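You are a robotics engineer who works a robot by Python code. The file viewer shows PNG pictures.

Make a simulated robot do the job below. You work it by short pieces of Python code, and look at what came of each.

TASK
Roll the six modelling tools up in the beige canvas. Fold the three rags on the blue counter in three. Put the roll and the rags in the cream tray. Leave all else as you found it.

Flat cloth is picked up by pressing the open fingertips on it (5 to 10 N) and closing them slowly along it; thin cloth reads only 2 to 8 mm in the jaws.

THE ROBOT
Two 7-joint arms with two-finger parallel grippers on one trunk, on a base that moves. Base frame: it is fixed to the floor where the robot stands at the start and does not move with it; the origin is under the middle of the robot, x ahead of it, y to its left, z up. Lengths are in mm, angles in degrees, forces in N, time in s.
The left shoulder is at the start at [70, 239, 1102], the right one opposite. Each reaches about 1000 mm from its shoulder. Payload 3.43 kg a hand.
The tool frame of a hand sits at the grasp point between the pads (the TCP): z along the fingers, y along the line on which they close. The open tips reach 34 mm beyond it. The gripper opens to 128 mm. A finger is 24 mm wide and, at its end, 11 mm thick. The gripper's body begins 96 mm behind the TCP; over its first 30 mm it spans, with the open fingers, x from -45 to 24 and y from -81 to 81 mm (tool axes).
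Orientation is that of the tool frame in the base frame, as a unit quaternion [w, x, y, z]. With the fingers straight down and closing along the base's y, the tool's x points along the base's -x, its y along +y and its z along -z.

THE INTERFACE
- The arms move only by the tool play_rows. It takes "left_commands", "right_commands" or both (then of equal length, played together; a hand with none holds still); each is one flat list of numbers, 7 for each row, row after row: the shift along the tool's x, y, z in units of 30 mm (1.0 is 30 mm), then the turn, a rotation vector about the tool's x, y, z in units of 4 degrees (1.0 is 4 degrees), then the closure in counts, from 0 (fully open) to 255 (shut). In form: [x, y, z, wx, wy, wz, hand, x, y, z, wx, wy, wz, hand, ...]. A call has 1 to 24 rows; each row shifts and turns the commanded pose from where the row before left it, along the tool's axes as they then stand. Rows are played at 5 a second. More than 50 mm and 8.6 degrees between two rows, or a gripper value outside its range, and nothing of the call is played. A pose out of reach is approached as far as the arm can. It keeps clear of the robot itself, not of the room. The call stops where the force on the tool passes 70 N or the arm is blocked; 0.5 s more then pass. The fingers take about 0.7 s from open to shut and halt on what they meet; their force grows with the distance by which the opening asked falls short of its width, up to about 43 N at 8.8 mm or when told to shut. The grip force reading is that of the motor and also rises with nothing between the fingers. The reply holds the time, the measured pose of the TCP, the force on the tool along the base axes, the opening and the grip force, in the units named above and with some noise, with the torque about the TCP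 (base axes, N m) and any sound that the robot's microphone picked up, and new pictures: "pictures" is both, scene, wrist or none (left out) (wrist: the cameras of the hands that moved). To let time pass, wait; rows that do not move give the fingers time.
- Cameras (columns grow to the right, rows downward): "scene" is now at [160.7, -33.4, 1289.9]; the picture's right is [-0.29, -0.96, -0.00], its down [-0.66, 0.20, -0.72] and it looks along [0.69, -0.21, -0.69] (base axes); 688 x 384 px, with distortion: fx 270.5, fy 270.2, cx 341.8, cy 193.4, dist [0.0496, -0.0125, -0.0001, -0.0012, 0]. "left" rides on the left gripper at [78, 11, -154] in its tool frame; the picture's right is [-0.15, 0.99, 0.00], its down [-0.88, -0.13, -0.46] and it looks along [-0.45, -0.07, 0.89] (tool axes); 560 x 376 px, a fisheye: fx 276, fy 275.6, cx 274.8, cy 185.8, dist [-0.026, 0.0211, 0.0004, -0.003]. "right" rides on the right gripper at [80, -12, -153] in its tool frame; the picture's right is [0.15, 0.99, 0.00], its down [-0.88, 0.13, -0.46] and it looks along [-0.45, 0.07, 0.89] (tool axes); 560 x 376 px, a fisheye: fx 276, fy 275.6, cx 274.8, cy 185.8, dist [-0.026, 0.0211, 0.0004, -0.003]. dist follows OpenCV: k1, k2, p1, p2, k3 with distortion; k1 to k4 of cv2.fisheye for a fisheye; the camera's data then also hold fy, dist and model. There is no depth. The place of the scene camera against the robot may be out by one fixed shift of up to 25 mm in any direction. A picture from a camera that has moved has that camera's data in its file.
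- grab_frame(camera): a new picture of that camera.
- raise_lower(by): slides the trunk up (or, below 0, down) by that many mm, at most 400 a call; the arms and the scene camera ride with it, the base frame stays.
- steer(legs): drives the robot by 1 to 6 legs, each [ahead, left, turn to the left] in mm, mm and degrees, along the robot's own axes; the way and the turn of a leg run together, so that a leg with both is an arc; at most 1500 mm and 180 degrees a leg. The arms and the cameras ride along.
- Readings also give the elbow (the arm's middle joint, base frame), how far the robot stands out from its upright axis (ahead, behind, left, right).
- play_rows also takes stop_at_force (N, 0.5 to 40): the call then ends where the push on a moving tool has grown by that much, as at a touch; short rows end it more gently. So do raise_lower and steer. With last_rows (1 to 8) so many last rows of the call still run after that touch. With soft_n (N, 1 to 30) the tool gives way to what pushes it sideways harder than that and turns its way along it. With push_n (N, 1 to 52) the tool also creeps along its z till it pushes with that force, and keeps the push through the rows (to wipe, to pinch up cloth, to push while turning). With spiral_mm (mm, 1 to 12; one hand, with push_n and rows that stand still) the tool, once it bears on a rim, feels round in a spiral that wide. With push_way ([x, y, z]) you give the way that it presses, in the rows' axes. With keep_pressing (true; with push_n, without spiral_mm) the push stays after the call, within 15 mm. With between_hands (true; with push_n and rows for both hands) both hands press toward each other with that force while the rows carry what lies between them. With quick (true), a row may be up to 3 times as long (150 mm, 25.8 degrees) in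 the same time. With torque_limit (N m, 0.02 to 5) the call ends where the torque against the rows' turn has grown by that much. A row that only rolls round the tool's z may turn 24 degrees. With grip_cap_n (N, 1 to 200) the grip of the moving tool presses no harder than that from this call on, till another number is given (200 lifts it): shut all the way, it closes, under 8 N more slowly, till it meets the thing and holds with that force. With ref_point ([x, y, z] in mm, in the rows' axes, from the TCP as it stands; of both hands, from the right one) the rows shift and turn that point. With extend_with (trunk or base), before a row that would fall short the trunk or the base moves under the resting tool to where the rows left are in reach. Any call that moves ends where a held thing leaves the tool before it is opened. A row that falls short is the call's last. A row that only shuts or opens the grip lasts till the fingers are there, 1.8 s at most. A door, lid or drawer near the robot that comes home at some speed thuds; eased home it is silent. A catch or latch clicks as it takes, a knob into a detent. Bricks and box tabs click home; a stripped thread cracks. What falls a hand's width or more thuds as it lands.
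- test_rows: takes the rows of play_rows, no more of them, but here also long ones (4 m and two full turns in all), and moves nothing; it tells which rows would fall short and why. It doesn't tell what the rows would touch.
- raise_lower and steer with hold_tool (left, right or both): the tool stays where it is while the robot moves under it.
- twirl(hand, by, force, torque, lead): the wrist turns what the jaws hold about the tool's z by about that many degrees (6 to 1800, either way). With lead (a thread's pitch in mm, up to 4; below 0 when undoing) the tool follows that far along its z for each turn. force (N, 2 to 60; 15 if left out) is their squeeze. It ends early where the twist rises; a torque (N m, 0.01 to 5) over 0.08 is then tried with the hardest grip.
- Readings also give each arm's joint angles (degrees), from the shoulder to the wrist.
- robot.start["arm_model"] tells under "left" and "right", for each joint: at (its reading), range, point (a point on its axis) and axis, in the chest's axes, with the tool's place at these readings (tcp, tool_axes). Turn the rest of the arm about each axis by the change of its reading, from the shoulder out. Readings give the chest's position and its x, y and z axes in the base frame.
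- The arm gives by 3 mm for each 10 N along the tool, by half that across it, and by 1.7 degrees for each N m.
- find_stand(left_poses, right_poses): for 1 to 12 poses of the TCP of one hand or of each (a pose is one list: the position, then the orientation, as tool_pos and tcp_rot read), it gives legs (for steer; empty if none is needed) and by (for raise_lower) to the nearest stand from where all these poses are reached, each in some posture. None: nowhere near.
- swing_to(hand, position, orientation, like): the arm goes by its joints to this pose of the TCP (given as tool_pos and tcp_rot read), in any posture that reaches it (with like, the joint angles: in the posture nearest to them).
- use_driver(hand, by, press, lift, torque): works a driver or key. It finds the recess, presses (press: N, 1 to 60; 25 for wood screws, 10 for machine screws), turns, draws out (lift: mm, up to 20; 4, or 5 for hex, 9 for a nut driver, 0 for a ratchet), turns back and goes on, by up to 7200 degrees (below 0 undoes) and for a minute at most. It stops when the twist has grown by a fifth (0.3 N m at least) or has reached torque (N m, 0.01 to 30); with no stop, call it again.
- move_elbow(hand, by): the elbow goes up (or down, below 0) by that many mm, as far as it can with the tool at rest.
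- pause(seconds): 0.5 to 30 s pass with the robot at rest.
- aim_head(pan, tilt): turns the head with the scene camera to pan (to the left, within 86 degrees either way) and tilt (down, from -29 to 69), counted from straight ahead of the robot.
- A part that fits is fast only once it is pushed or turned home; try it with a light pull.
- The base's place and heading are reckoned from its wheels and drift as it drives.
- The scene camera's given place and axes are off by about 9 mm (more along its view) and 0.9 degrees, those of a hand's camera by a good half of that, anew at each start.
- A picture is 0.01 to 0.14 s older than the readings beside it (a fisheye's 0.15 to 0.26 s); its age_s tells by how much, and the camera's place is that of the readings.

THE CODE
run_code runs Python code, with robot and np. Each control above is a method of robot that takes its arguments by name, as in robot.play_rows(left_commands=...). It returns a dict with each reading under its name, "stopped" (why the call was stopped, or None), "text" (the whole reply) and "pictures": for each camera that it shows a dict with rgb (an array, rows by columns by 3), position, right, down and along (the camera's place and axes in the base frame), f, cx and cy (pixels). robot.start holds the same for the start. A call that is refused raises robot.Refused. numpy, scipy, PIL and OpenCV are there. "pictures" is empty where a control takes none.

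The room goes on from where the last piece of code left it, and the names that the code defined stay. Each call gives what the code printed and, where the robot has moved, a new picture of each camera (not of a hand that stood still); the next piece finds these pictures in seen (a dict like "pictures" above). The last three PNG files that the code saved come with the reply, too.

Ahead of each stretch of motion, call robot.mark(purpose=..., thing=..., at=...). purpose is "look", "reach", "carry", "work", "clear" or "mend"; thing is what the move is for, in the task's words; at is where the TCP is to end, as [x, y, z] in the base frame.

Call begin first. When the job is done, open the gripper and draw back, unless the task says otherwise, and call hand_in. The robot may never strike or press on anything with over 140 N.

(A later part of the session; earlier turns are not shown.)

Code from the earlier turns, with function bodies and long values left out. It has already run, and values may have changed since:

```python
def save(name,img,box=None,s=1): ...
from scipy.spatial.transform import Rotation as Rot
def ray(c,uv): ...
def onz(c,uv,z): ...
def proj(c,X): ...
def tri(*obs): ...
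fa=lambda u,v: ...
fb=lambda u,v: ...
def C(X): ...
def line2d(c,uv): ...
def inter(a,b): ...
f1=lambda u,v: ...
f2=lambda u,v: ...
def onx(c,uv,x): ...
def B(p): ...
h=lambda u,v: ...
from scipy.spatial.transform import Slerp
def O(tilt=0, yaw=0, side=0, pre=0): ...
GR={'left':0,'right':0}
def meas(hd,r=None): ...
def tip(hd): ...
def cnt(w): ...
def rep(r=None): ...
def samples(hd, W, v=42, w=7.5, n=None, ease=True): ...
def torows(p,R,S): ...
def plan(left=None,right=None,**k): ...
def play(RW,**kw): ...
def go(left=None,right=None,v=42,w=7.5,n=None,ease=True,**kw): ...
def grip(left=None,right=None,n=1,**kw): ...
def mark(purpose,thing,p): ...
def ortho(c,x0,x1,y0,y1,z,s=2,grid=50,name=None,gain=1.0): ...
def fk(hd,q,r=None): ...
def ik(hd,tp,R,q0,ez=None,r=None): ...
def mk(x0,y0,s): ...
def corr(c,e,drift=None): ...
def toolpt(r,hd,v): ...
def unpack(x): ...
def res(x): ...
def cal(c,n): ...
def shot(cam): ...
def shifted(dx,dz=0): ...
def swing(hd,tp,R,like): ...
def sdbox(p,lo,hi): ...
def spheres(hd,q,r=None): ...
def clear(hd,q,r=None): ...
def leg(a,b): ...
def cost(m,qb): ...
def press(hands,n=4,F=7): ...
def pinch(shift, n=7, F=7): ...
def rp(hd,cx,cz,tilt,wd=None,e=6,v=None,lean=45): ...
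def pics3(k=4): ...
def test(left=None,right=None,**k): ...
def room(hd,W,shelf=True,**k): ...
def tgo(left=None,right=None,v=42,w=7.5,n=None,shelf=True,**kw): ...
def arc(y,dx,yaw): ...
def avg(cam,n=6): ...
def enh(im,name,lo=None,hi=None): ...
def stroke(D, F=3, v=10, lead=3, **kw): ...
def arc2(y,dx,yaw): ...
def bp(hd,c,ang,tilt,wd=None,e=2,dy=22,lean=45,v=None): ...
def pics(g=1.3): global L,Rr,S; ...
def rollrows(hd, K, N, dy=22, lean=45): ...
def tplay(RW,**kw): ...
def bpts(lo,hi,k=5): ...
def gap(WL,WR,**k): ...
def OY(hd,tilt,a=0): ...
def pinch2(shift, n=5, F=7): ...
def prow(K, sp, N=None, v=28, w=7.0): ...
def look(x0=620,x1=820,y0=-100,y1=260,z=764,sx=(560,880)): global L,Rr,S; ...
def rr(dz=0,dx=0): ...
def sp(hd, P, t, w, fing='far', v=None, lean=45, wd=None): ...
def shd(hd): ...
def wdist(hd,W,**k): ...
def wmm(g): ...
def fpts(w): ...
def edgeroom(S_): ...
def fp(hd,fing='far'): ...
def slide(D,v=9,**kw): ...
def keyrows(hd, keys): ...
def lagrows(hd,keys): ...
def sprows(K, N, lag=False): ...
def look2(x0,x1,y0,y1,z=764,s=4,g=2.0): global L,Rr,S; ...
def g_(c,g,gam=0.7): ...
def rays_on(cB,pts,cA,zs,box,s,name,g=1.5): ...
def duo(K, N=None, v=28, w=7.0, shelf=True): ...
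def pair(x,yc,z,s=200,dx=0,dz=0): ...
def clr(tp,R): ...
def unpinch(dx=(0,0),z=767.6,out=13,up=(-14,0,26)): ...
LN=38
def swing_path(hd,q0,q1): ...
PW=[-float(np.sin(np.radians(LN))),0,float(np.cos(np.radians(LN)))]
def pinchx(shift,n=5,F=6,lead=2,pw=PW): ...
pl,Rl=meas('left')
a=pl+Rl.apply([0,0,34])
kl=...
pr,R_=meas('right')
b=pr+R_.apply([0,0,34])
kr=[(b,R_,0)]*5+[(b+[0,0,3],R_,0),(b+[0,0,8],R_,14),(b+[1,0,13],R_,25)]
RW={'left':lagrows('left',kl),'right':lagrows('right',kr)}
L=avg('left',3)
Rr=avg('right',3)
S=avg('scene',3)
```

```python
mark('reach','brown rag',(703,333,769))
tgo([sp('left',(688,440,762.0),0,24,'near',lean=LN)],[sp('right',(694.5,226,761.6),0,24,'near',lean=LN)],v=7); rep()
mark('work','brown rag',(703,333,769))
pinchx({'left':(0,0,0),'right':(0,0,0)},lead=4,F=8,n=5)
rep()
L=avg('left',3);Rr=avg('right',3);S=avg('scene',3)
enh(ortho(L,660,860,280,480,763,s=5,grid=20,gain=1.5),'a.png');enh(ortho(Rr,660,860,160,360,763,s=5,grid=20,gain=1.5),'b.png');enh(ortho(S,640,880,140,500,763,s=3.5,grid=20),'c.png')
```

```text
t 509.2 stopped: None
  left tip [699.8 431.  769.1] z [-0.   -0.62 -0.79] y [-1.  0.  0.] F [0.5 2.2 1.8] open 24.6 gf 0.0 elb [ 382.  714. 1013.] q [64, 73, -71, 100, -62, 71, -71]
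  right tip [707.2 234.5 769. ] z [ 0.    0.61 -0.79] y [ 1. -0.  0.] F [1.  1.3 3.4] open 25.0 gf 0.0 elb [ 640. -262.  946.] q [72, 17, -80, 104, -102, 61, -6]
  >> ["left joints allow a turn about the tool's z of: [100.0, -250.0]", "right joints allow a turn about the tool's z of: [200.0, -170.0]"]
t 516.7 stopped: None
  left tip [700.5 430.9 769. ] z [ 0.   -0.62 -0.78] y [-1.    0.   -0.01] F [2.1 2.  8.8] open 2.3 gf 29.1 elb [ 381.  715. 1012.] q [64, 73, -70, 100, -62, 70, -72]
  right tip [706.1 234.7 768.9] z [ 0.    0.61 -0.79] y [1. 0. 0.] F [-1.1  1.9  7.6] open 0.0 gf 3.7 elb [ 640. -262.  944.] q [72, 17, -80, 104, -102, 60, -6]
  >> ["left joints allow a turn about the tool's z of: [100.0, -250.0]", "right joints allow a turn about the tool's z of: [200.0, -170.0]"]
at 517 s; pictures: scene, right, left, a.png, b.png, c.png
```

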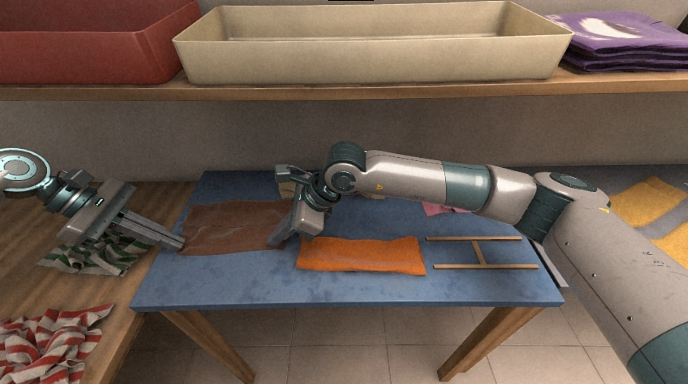

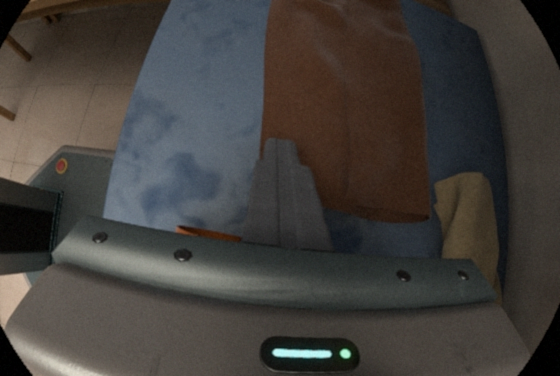

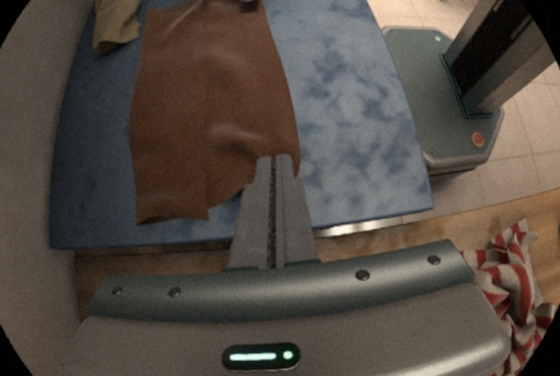

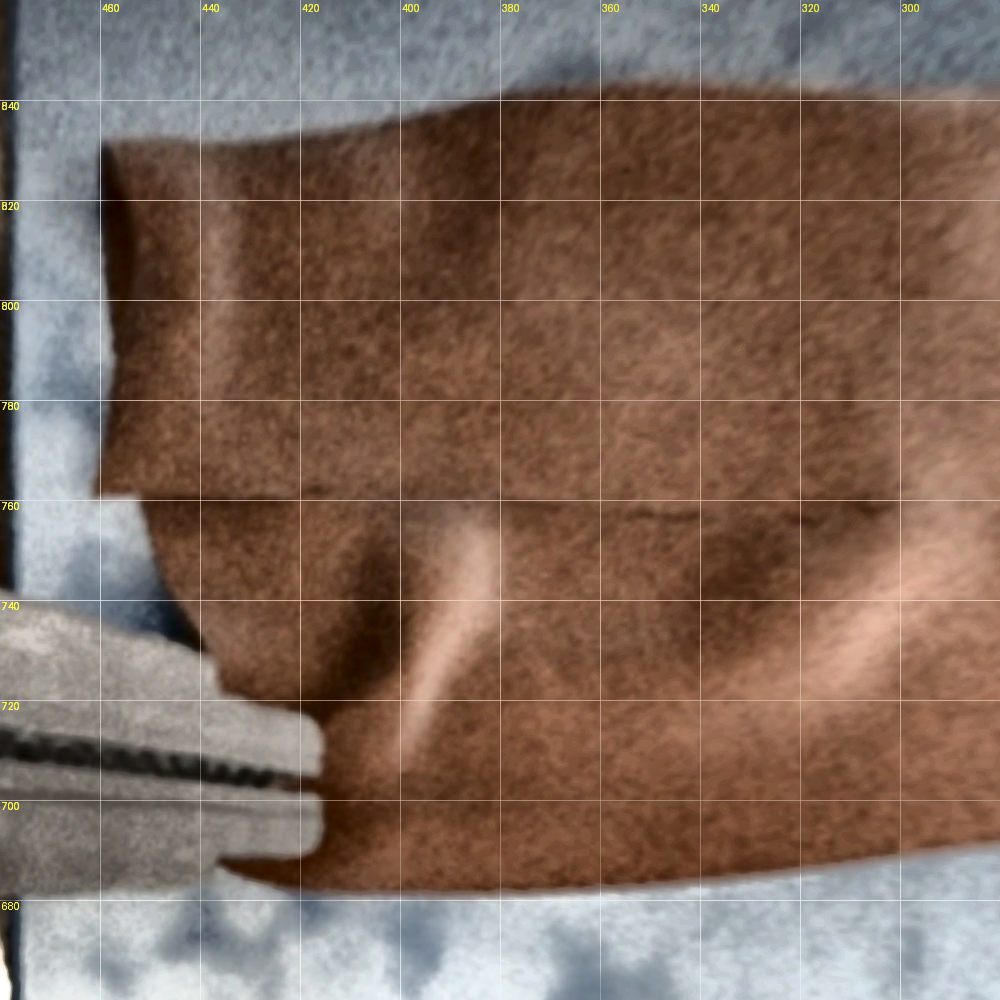

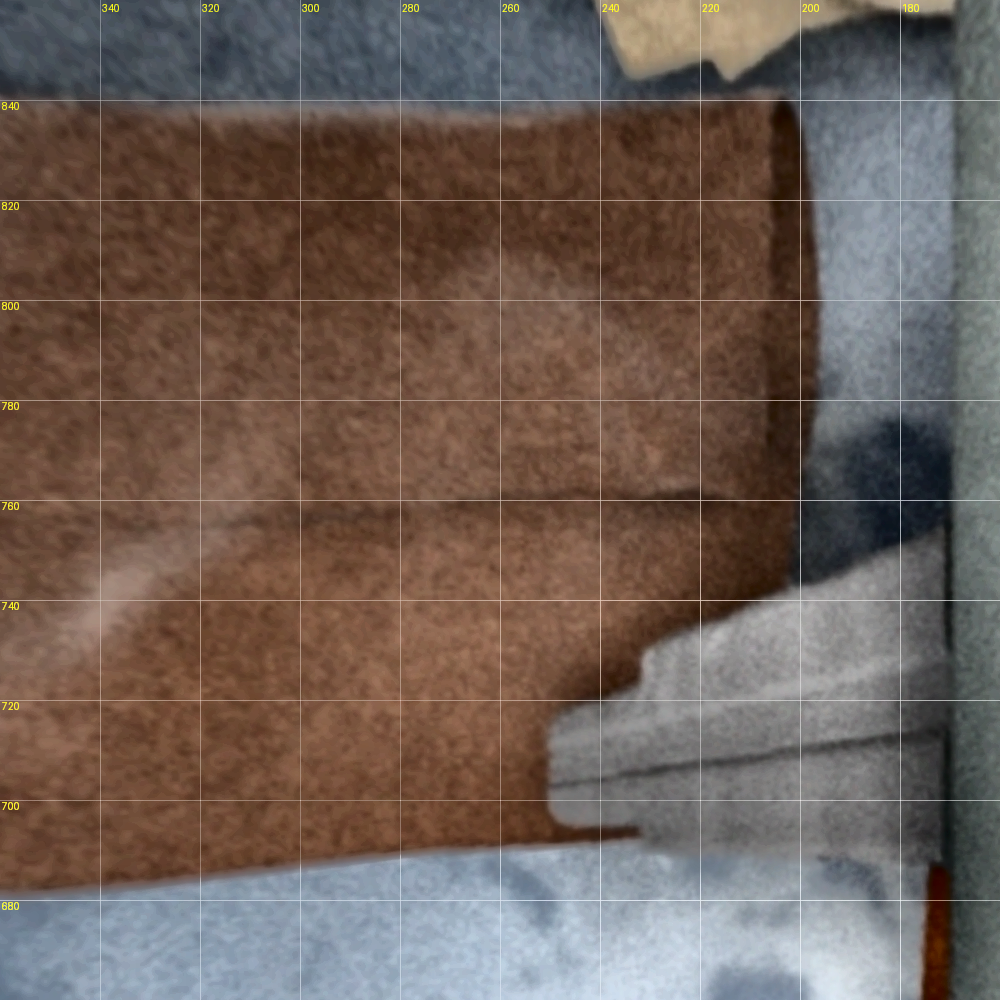

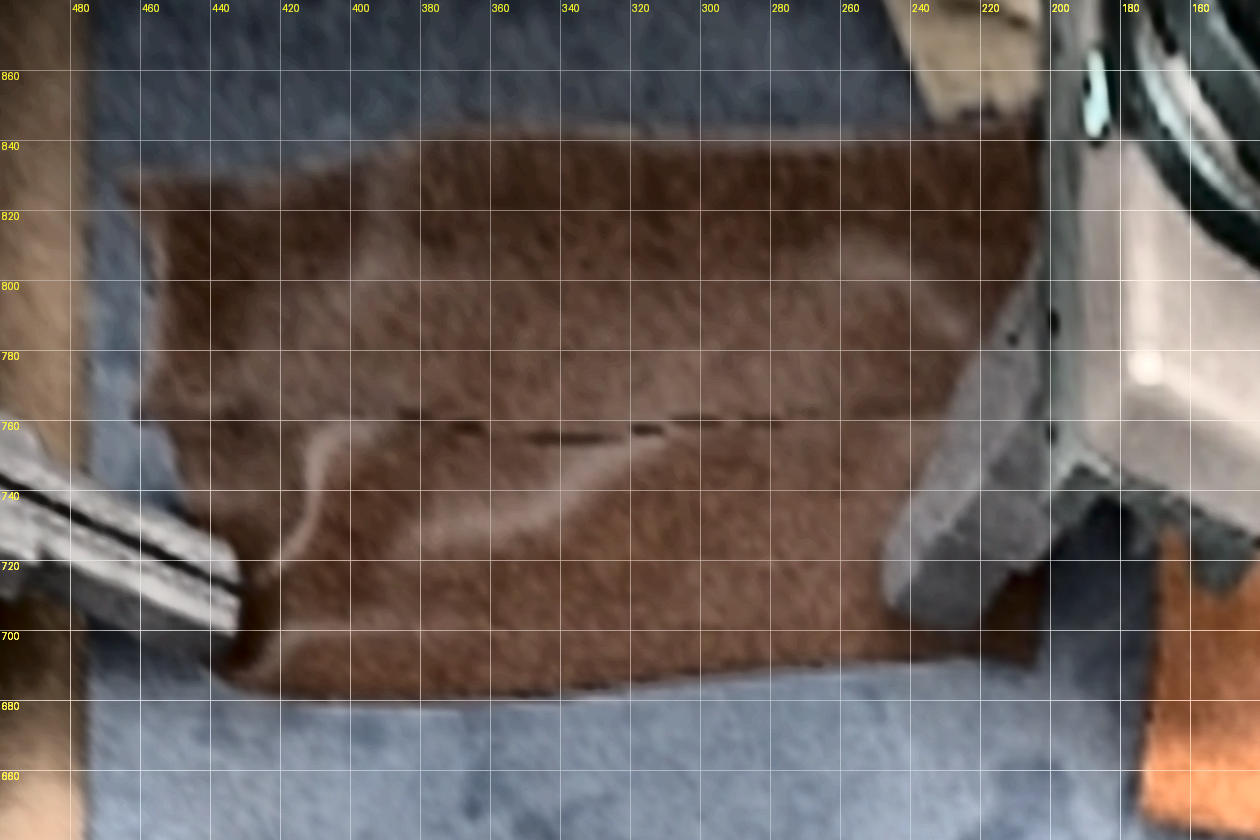

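```python
mark('mend','brown rag',(710,216,768))
pr,R_=meas('right'); b=pr+R_.apply([0,0,34]); p1,R1,_=sp('right',(695.5,208,761.8),0,28,'near',lean=30)
mid=Slerp([0,1],Rot.concatenate([R_,R1]))
kr=[(b+[0,0,4],R_,0),(b*.75+p1*.25+[0,0,9],mid(.3),14),(b*.3+p1*.7+[0,0,9],mid(.7),28),(p1+[0,0,4],R1,28),(p1,R1,28)]
rw=lagrows('right',kr); rw[:2,6]=255
tplay({'right':rw}); rep()
pw=[-.5,0,.866]
play({'right':np.c_[np.zeros((3,6)),np.full(3,GR['right'])]},push_n=7,push_way=pw); rep()
pinchx({'right':(0,0,0)},lead=0,F=7,n=5,pw=pw); rep()
L=avg('left',3);Rr=avg('right',3);S=avg('scene',3)
save('a.png',g_(Rr,1.6,.9),(180,60,440,260),4);enh(ortho(Rr,660,860,160,360,763,s=5,grid=20,gain=1.5),'b.png');enh(ortho(S,640,880,140,500,763,s=3.5,grid=20),'c.png')
```

```text
right edge room (np.float64(0.8), 82)
t 518.0 stopped: None
  left tip [700.5 430.9 769. ] z [ 0.   -0.62 -0.78] y [-1.    0.   -0.01] F [2.  1.9 7.7] open 2.3 gf 28.9 elb [ 381.  715. 1013.] q [64, 73, -70, 100, -62, 70, -72]
  right tip [709.9 217.8 767.5] z [ 0.    0.5  -0.86] y [ 1. -0.  0.] F [-0.3  2.8  5.9] open 28.1 gf 0.0 elb [ 649. -251.  969.] q [76, 16, -82, 103, -101, 67, -4]
  >> ["right joints allow a turn about the tool's z of: [180.0, -160.0]"]
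t 518.8 stopped: None
  left tip [700.5 430.8 769.1] z [ 0.01 -0.62 -0.78] y [-1.    0.   -0.01] F [2.1 1.9 8.6] open 2.3 gf 28.1 elb [ 381.  715. 1013.] q [64, 73, -70, 100, -62, 70, -72]
  right tip [709.9 217.8 767.5] z [ 0.    0.5  -0.87] y [ 1. -0. -0.] F [-0.5  2.6  7.2] open 28.1 gf 0.1 elb [ 649. -251.  969.] q [76, 16, -82, 103, -101, 67, -5]
  >> ["right joints allow a turn about the tool's z of: [180.0, -160.0]"]
t 521.6 stopped: None
  left tip [700.5 430.8 769.1] z [ 0.01 -0.62 -0.78] y [-1.    0.   -0.01] F [2.1 2.1 8.3] open 2.3 gf 28.9 elb [ 381.  715. 1013.] q [64, 73, -70, 100, -62, 70, -72]
  right tip [710.3 217.5 767.6] z [ 0.    0.5  -0.87] y [ 1. -0.  0.] F [0.  2.2 6.8] open 5.9 gf 30.5 elb [ 649. -251.  969.] q [76, 16, -82, 103, -101, 67, -5]
  >> ["right joints allow a turn about the tool's z of: [180.0, -160.0]"]
at 522 s; pictures: scene, right, a.png, b.png, c.png
```

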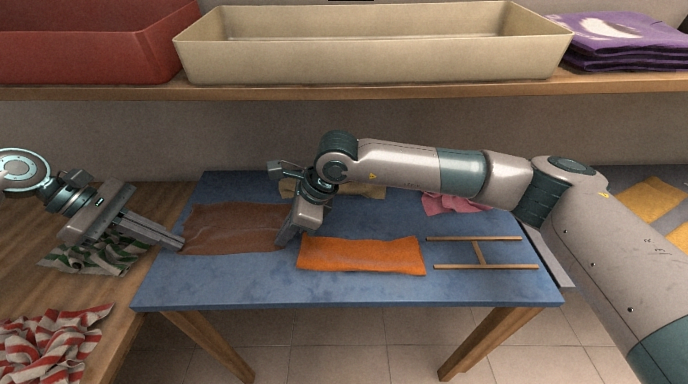

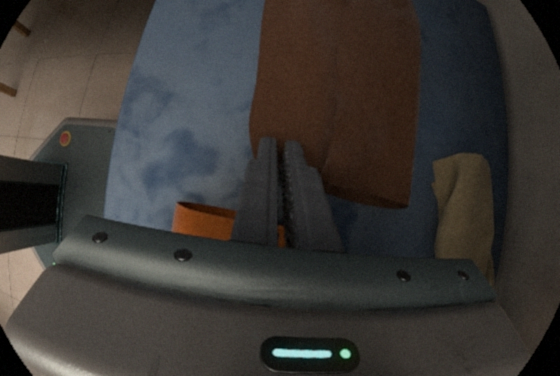

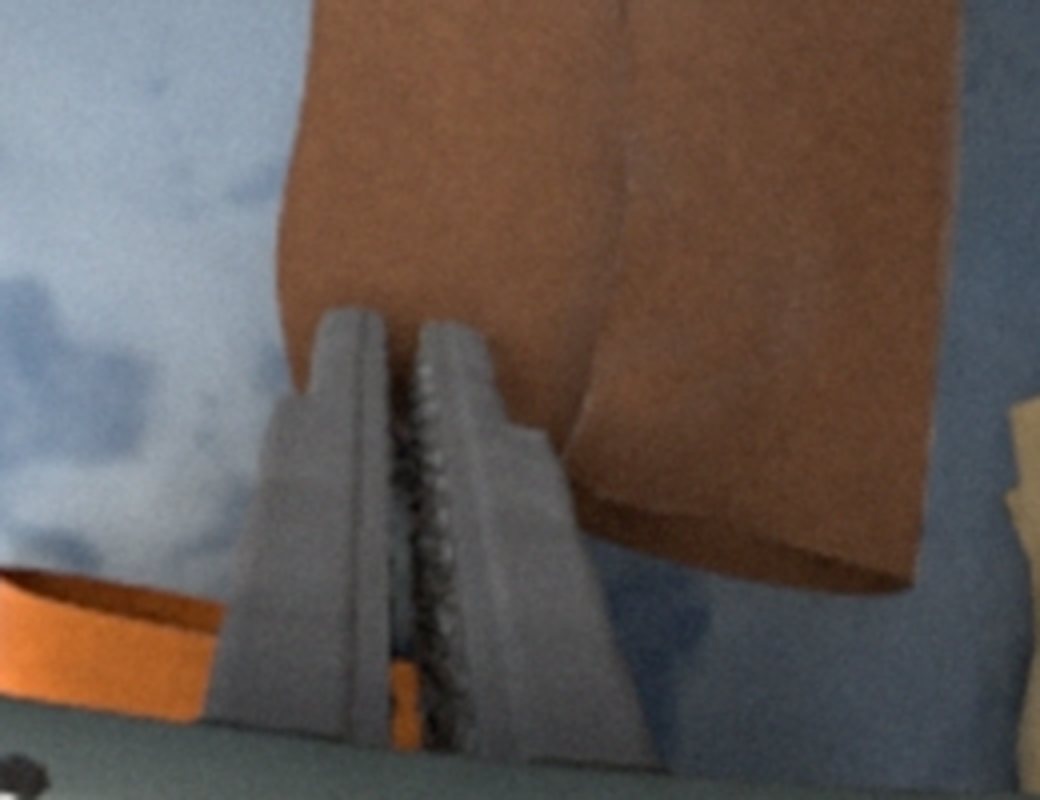

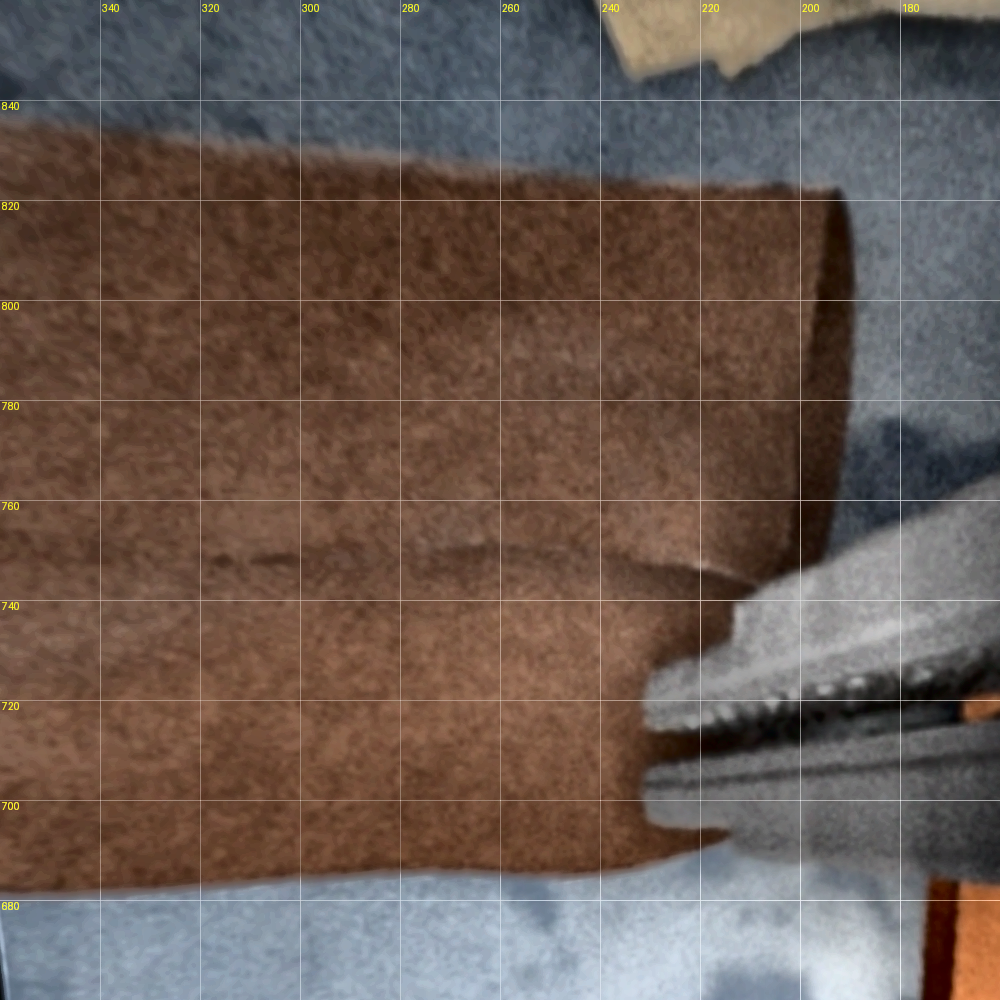

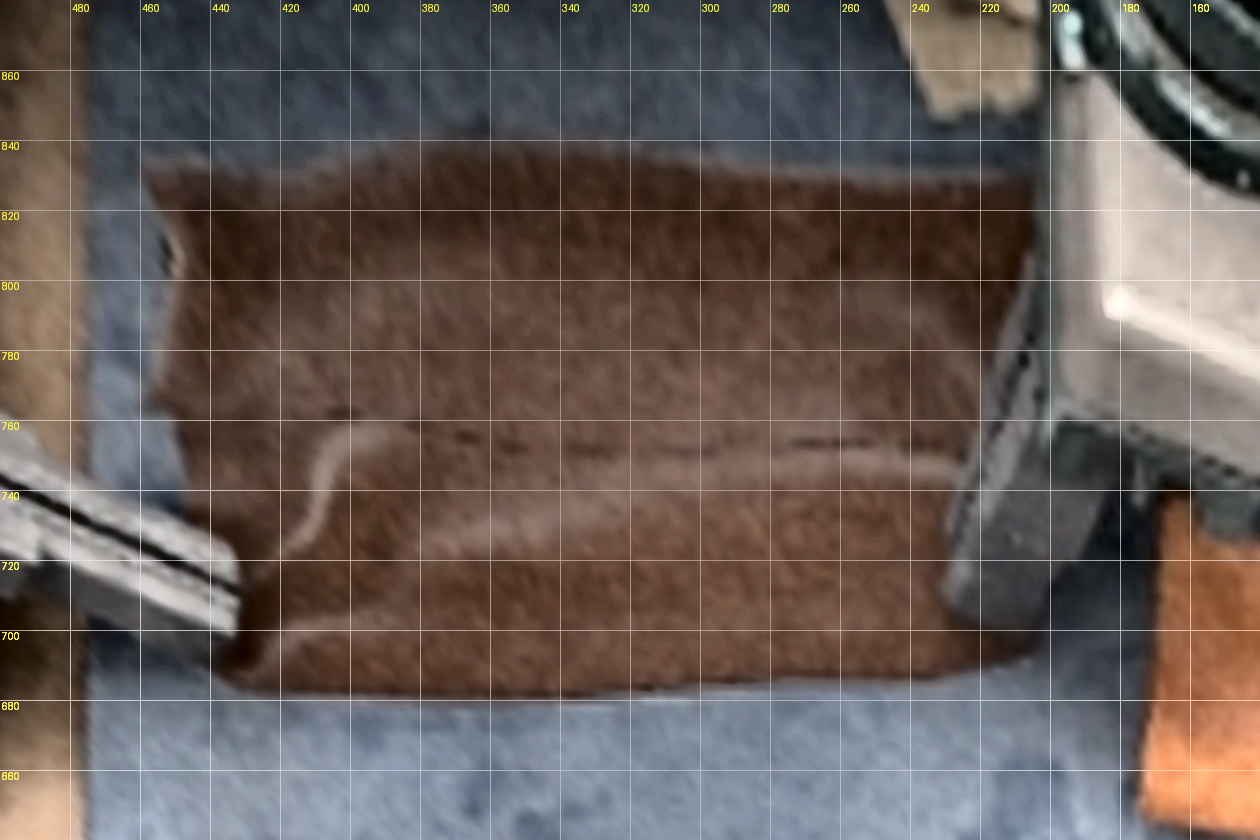

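```python
def rollroom(hd,RW,box=([842,-50,700],[925,245,797])):
    p,R=meas(hd); m=1e9
    for r_ in RW[hd]:
        p=p+R.apply(r_[:3]*30); R=R*Rot.from_rotvec(np.radians(r_[3:6]*4))
        G=np.array([[x,y,z] for x in (-45,24) for y in np.linspace(-81,81,7) for z in (-96,-126,-156)]+[[-90,y,z] for y in (-22,22) for z in (-125,-170)])
        m=min(m,sdbox(p+R.apply(G),*box).min())
    return round(m)
K={'left':[(0,700.5,439.5,762.5,0,0,38),(.25,712,442,786,0,0,39),(.5,750,444,802,-6,0,40),(.75,782,444,792,-13,0,40),(1,799,444,777,-18,0,40)],
   'right':[(0,710,208,762,0,0,30),(.25,718,206,784,0,0,37),(.5,742,205,797,-6,0,40),(.75,765,205,790,-13,0,40),(1,778,205,777,-18,0,40)]}
RW=sprows(K,12)
for hd in RW: RW[hd][:,6]=255
print(rollroom('right',RW),rollroom('left',RW,([630,500,700],[815,740,815])))
```

```text
left shelf -25 edge (np.float64(6.8), 98)
Traceback (most recent call last):
  File "code152", line 10, in <module>
    RW=sprows(K,12)
  File "code119", line 9, in sprows
    print(hd,'shelf',round(m),'edge',edgeroom(out)); assert m>-1
                                                            ^^^^
AssertionError
at 522 s; pictures: none, as the robot has not moved
```

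```python
K={'left':[(0,700.5,439.5,762.5,0,0,38),(.25,711,442,786,0,0,44),(.5,748,443,801,-6,0,49),(.75,782,443,792,-13,0,46),(1,799,443,777,-18,0,42)],
   'right':[(0,710,208,762,0,0,30),(.25,716,207,783,0,0,41),(.5,741,206,796,-6,0,47),(.75,765,206,790,-13,0,45),(1,778,206,777,-18,0,42)]}
RW=sprows(K,12)
for hd in RW: RW[hd][:,6]=255
print(rollroom('right',RW),rollroom('left',RW,([630,500,700],[815,740,815])))
mark('work','brown rag',(788,325,784))
tplay(RW); rep()
L=avg('left',3);Rr=avg('right',3);S=avg('scene',3)
save('a.png',g_(L,1.8,.9),(130,0,430,260),3.6);save('b.png',g_(Rr,1.8,.9),(140,0,440,260),3.6);save('c.png',g_(S,1.4,.9),(150,170,330,280),7)
```

```text
left shelf 5 edge (np.float64(6.9), 97)
right shelf 3 edge (np.float64(5.9), 61)
25 24
t 524.7 stopped: None
  left tip [800.8 435.1 779.7] z [-0.23 -0.66 -0.71] y [-0.95 -0.01  0.31] F [0.5 0.5 0.4] open 2.0 gf 28.4 elb [521. 628. 993.] q [73, 51, -72, 61, -58, 96, -73]
  right tip [779.9 214.3 780.7] z [-0.23  0.67 -0.71] y [ 0.95  0.   -0.31] F [0.2 2.3 2.3] open 2.0 gf 14.2 elb [ 642. -241.  941.] q [71, 14, -73, 78, -76, 69, -28]
  >> ["left joints allow a turn about the tool's z of: [100.0, -260.0]", "right joints allow a turn about the tool's z of: [250.0, -140.0]"]
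at 525 s; pictures: scene, right, left, a.png, b.png, c.png
```

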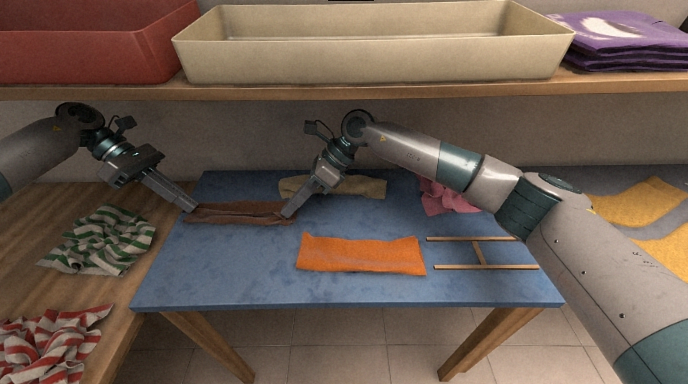

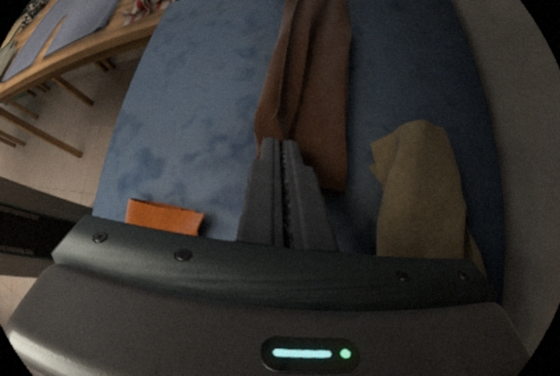

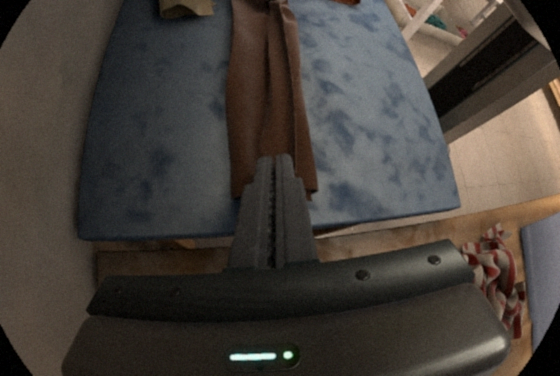

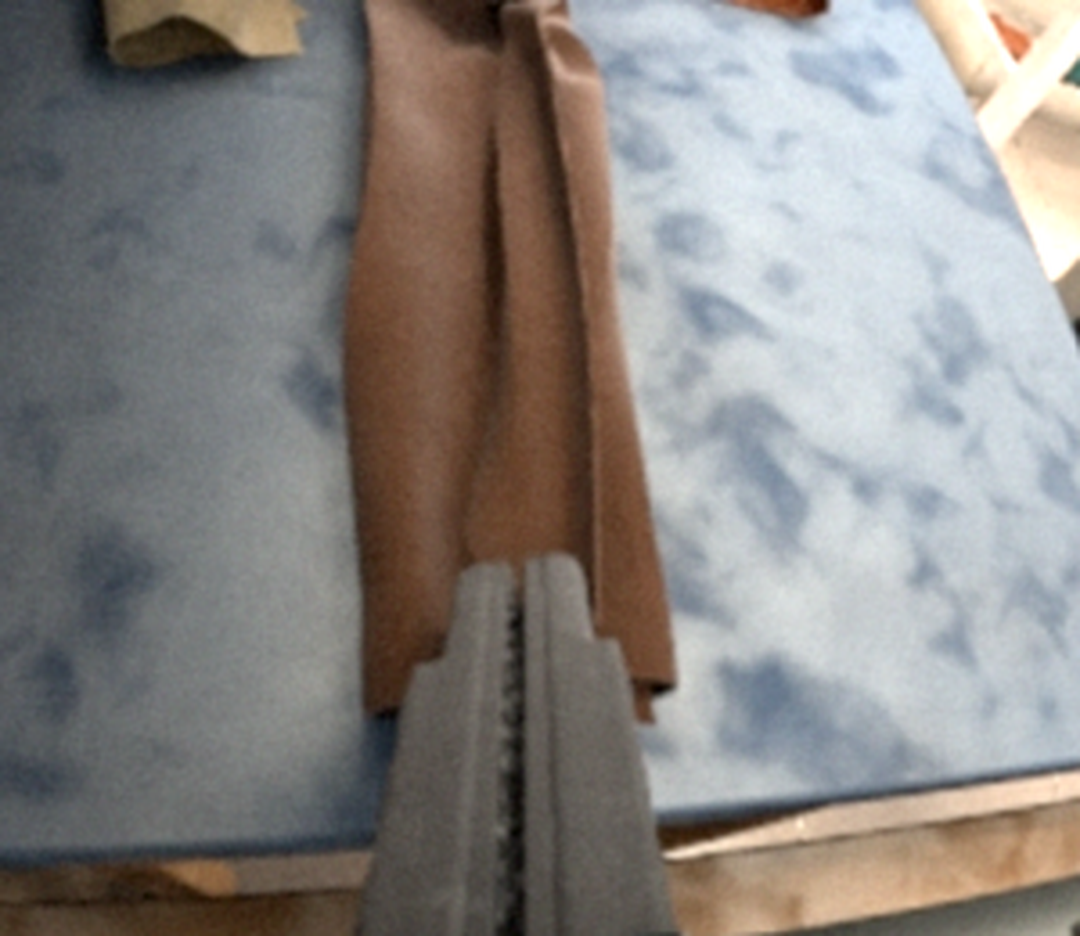

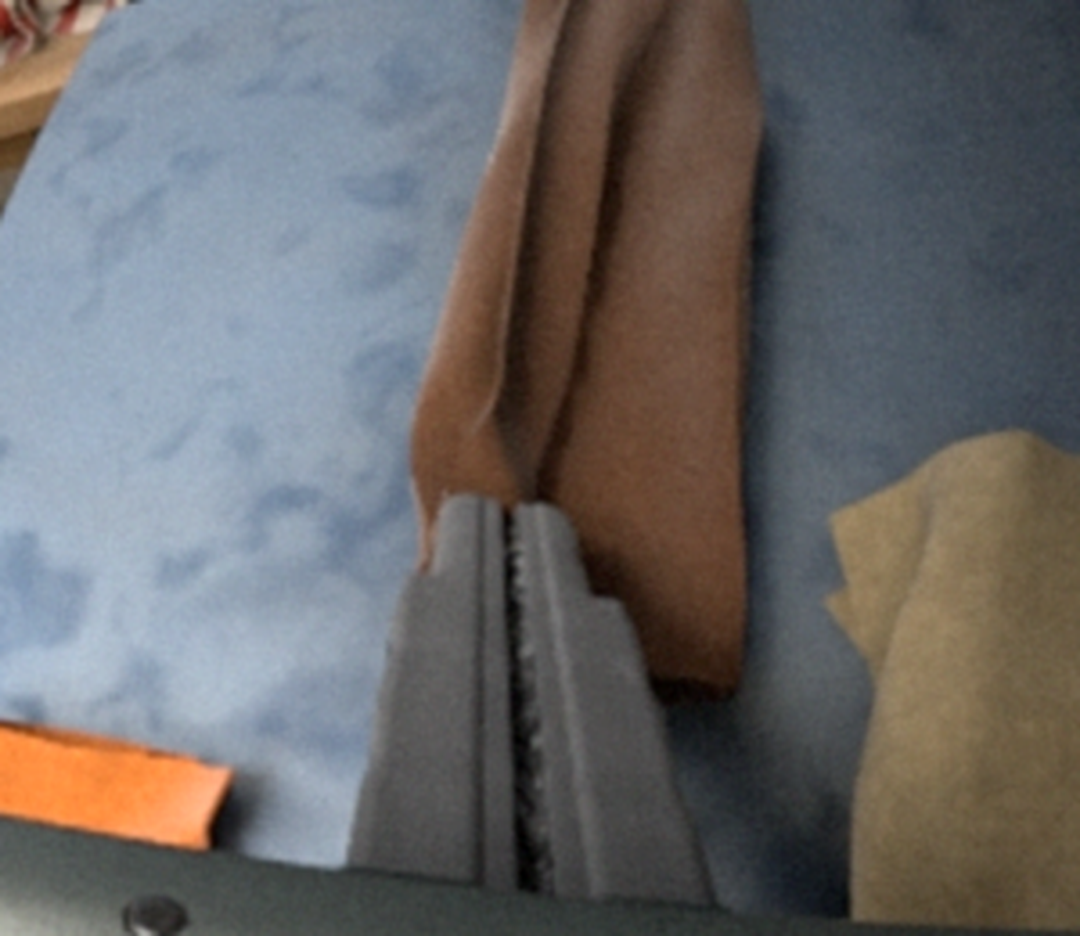

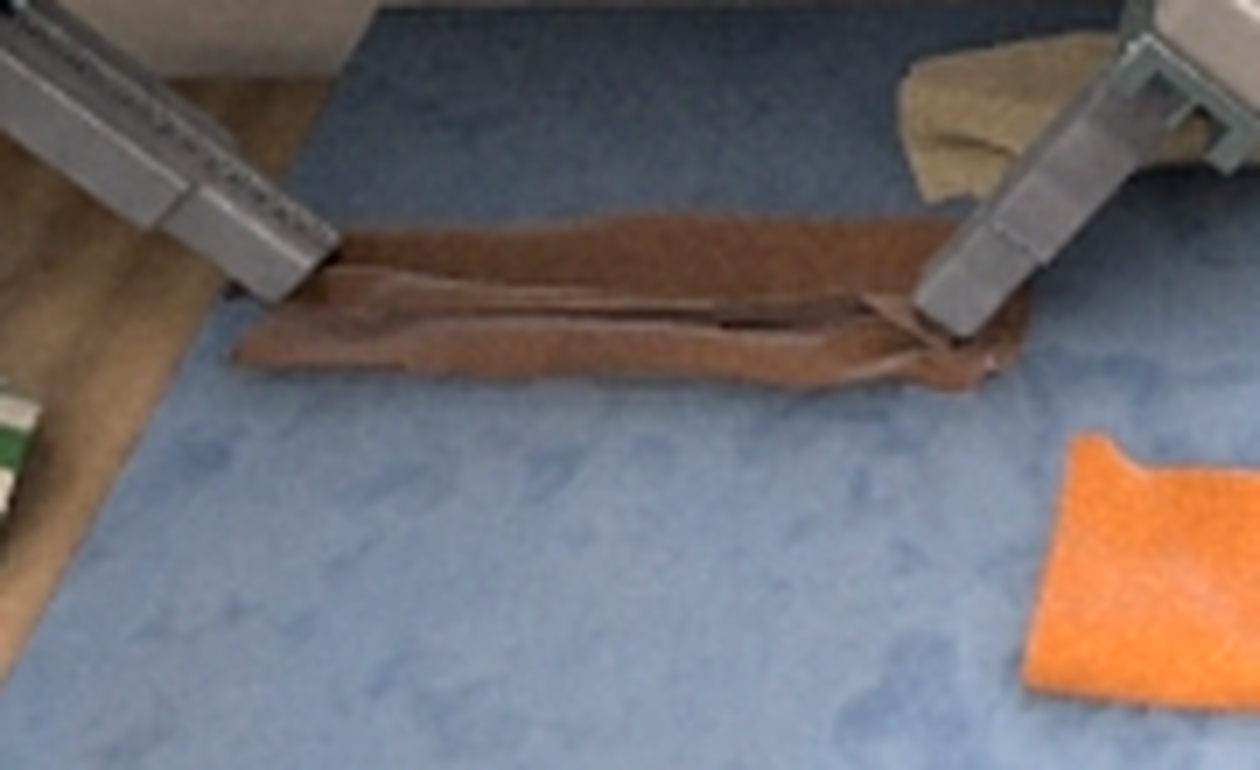

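```python
enh(ortho(L,720,860,260,480,768,s=5,grid=20,gain=1.5),'a.png');enh(ortho(Rr,720,860,160,380,768,s=5,grid=20,gain=1.5),'b.png');enh(ortho(S,700,880,140,500,766,s=3.5,grid=20),'c.png')
print(C(np.array(L['position'])),C(np.array(Rr['position'])))
```

```text
[851.3 500.8 974.8] [825.7 143.7 961.8]
at 525 s; pictures: a.png, b.png, c.png
```

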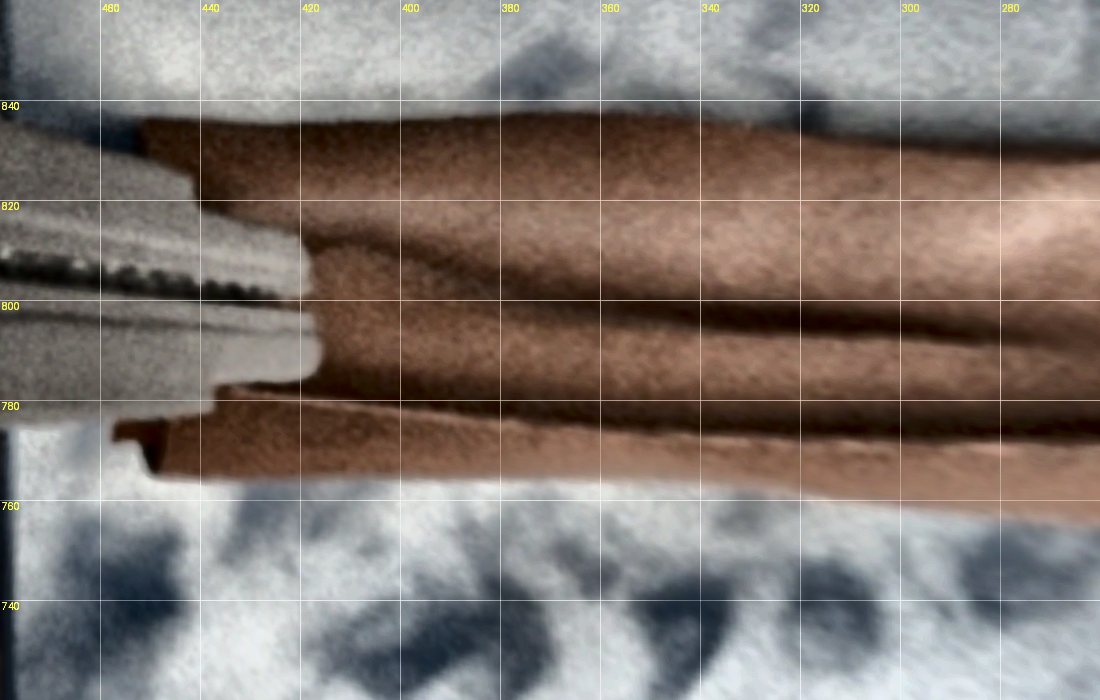

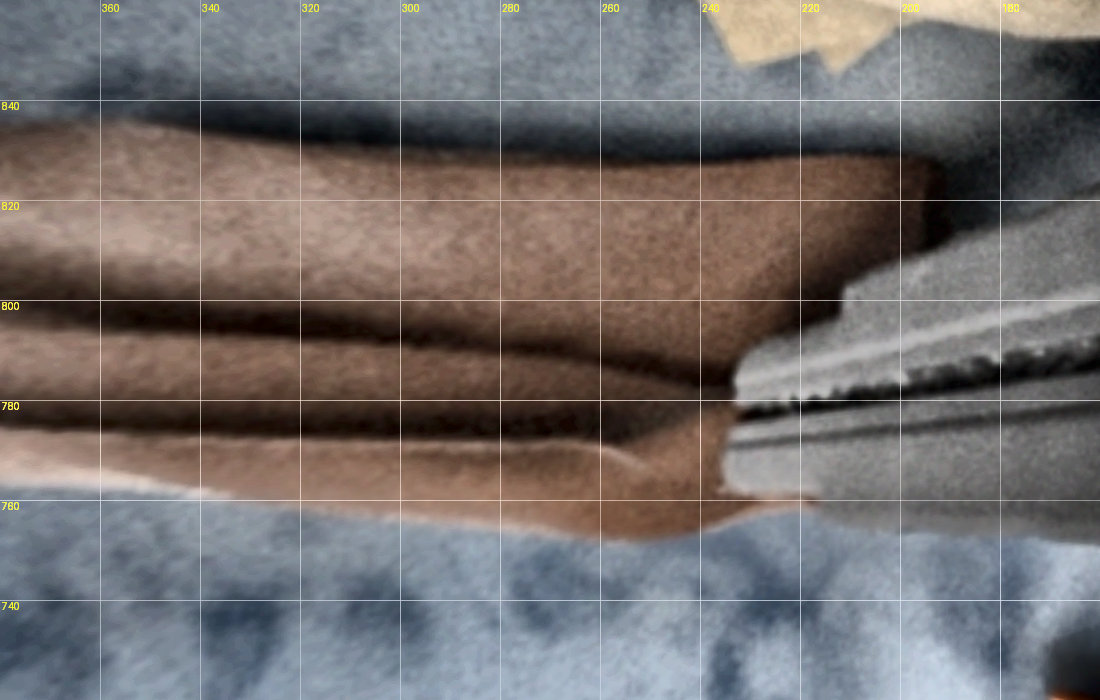

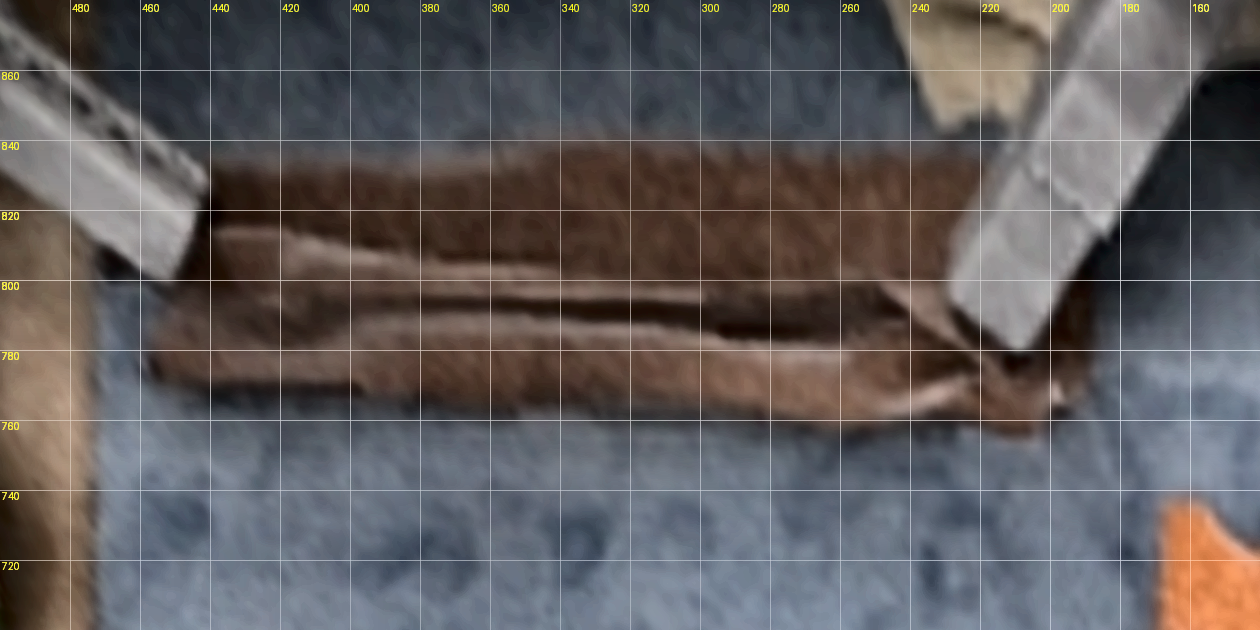

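```python
K={'left':[(0,799,443,777,-18,0,42),(.15,799,443,777,-17,14,42),(.3,801,441,777,-14,26,42),(.7,825,436,773.5,0,26,42),(1,840,435,776,6,26,42)],
   'right':[(0,778,206,777,-18,0,42),(.15,778,206,777,-17,14,42),(.3,781,208,777,-14,26,42),(.7,805,214,773.5,0,26,42),(1,819,215,777,6,24,42)]}
RW=sprows(K,11)
print(rollroom('right',RW))
mark('work','brown rag',(830,325,784))
tplay(RW); rep()
L=avg('left',3);Rr=avg('right',3);S=avg('scene',3)
save('a.png',g_(L,1.8,.9),(130,0,430,260),3.6);save('b.png',g_(Rr,1.8,.9),(140,0,440,260),3.6);save('c.png',g_(S,1.4,.9),(150,170,330,280),7)
```

```text
left shelf 7 edge (np.float64(10.0), 97)
right shelf 6 edge (np.float64(10.0), 62)
26
t 527.3 stopped: None
  left tip [839.3 426.6 783.4] z [ 0.07 -0.67 -0.74] y [-0.99  0.   -0.1 ] F [-0.3  2.2  1.2] open 26.9 gf 0.1 elb [481. 660. 991.] q [69, 58, -69, 74, -61, 76, -83]
  right tip [818.5 222.6 783.6] z [ 0.08  0.67 -0.74] y [ 0.99 -0.    0.1 ] F [0.2 1.5 0.9] open 24.2 gf 0.0 elb [ 642. -260.  951.] q [72, 17, -76, 89, -96, 57, -26]
  >> ["left joints allow a turn about the tool's z of: [90.0, -280.0]", "right joints allow a turn about the tool's z of: [200.0, -140.0]"]
at 527 s; pictures: scene, right, left, a.png, b.png, c.png
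```

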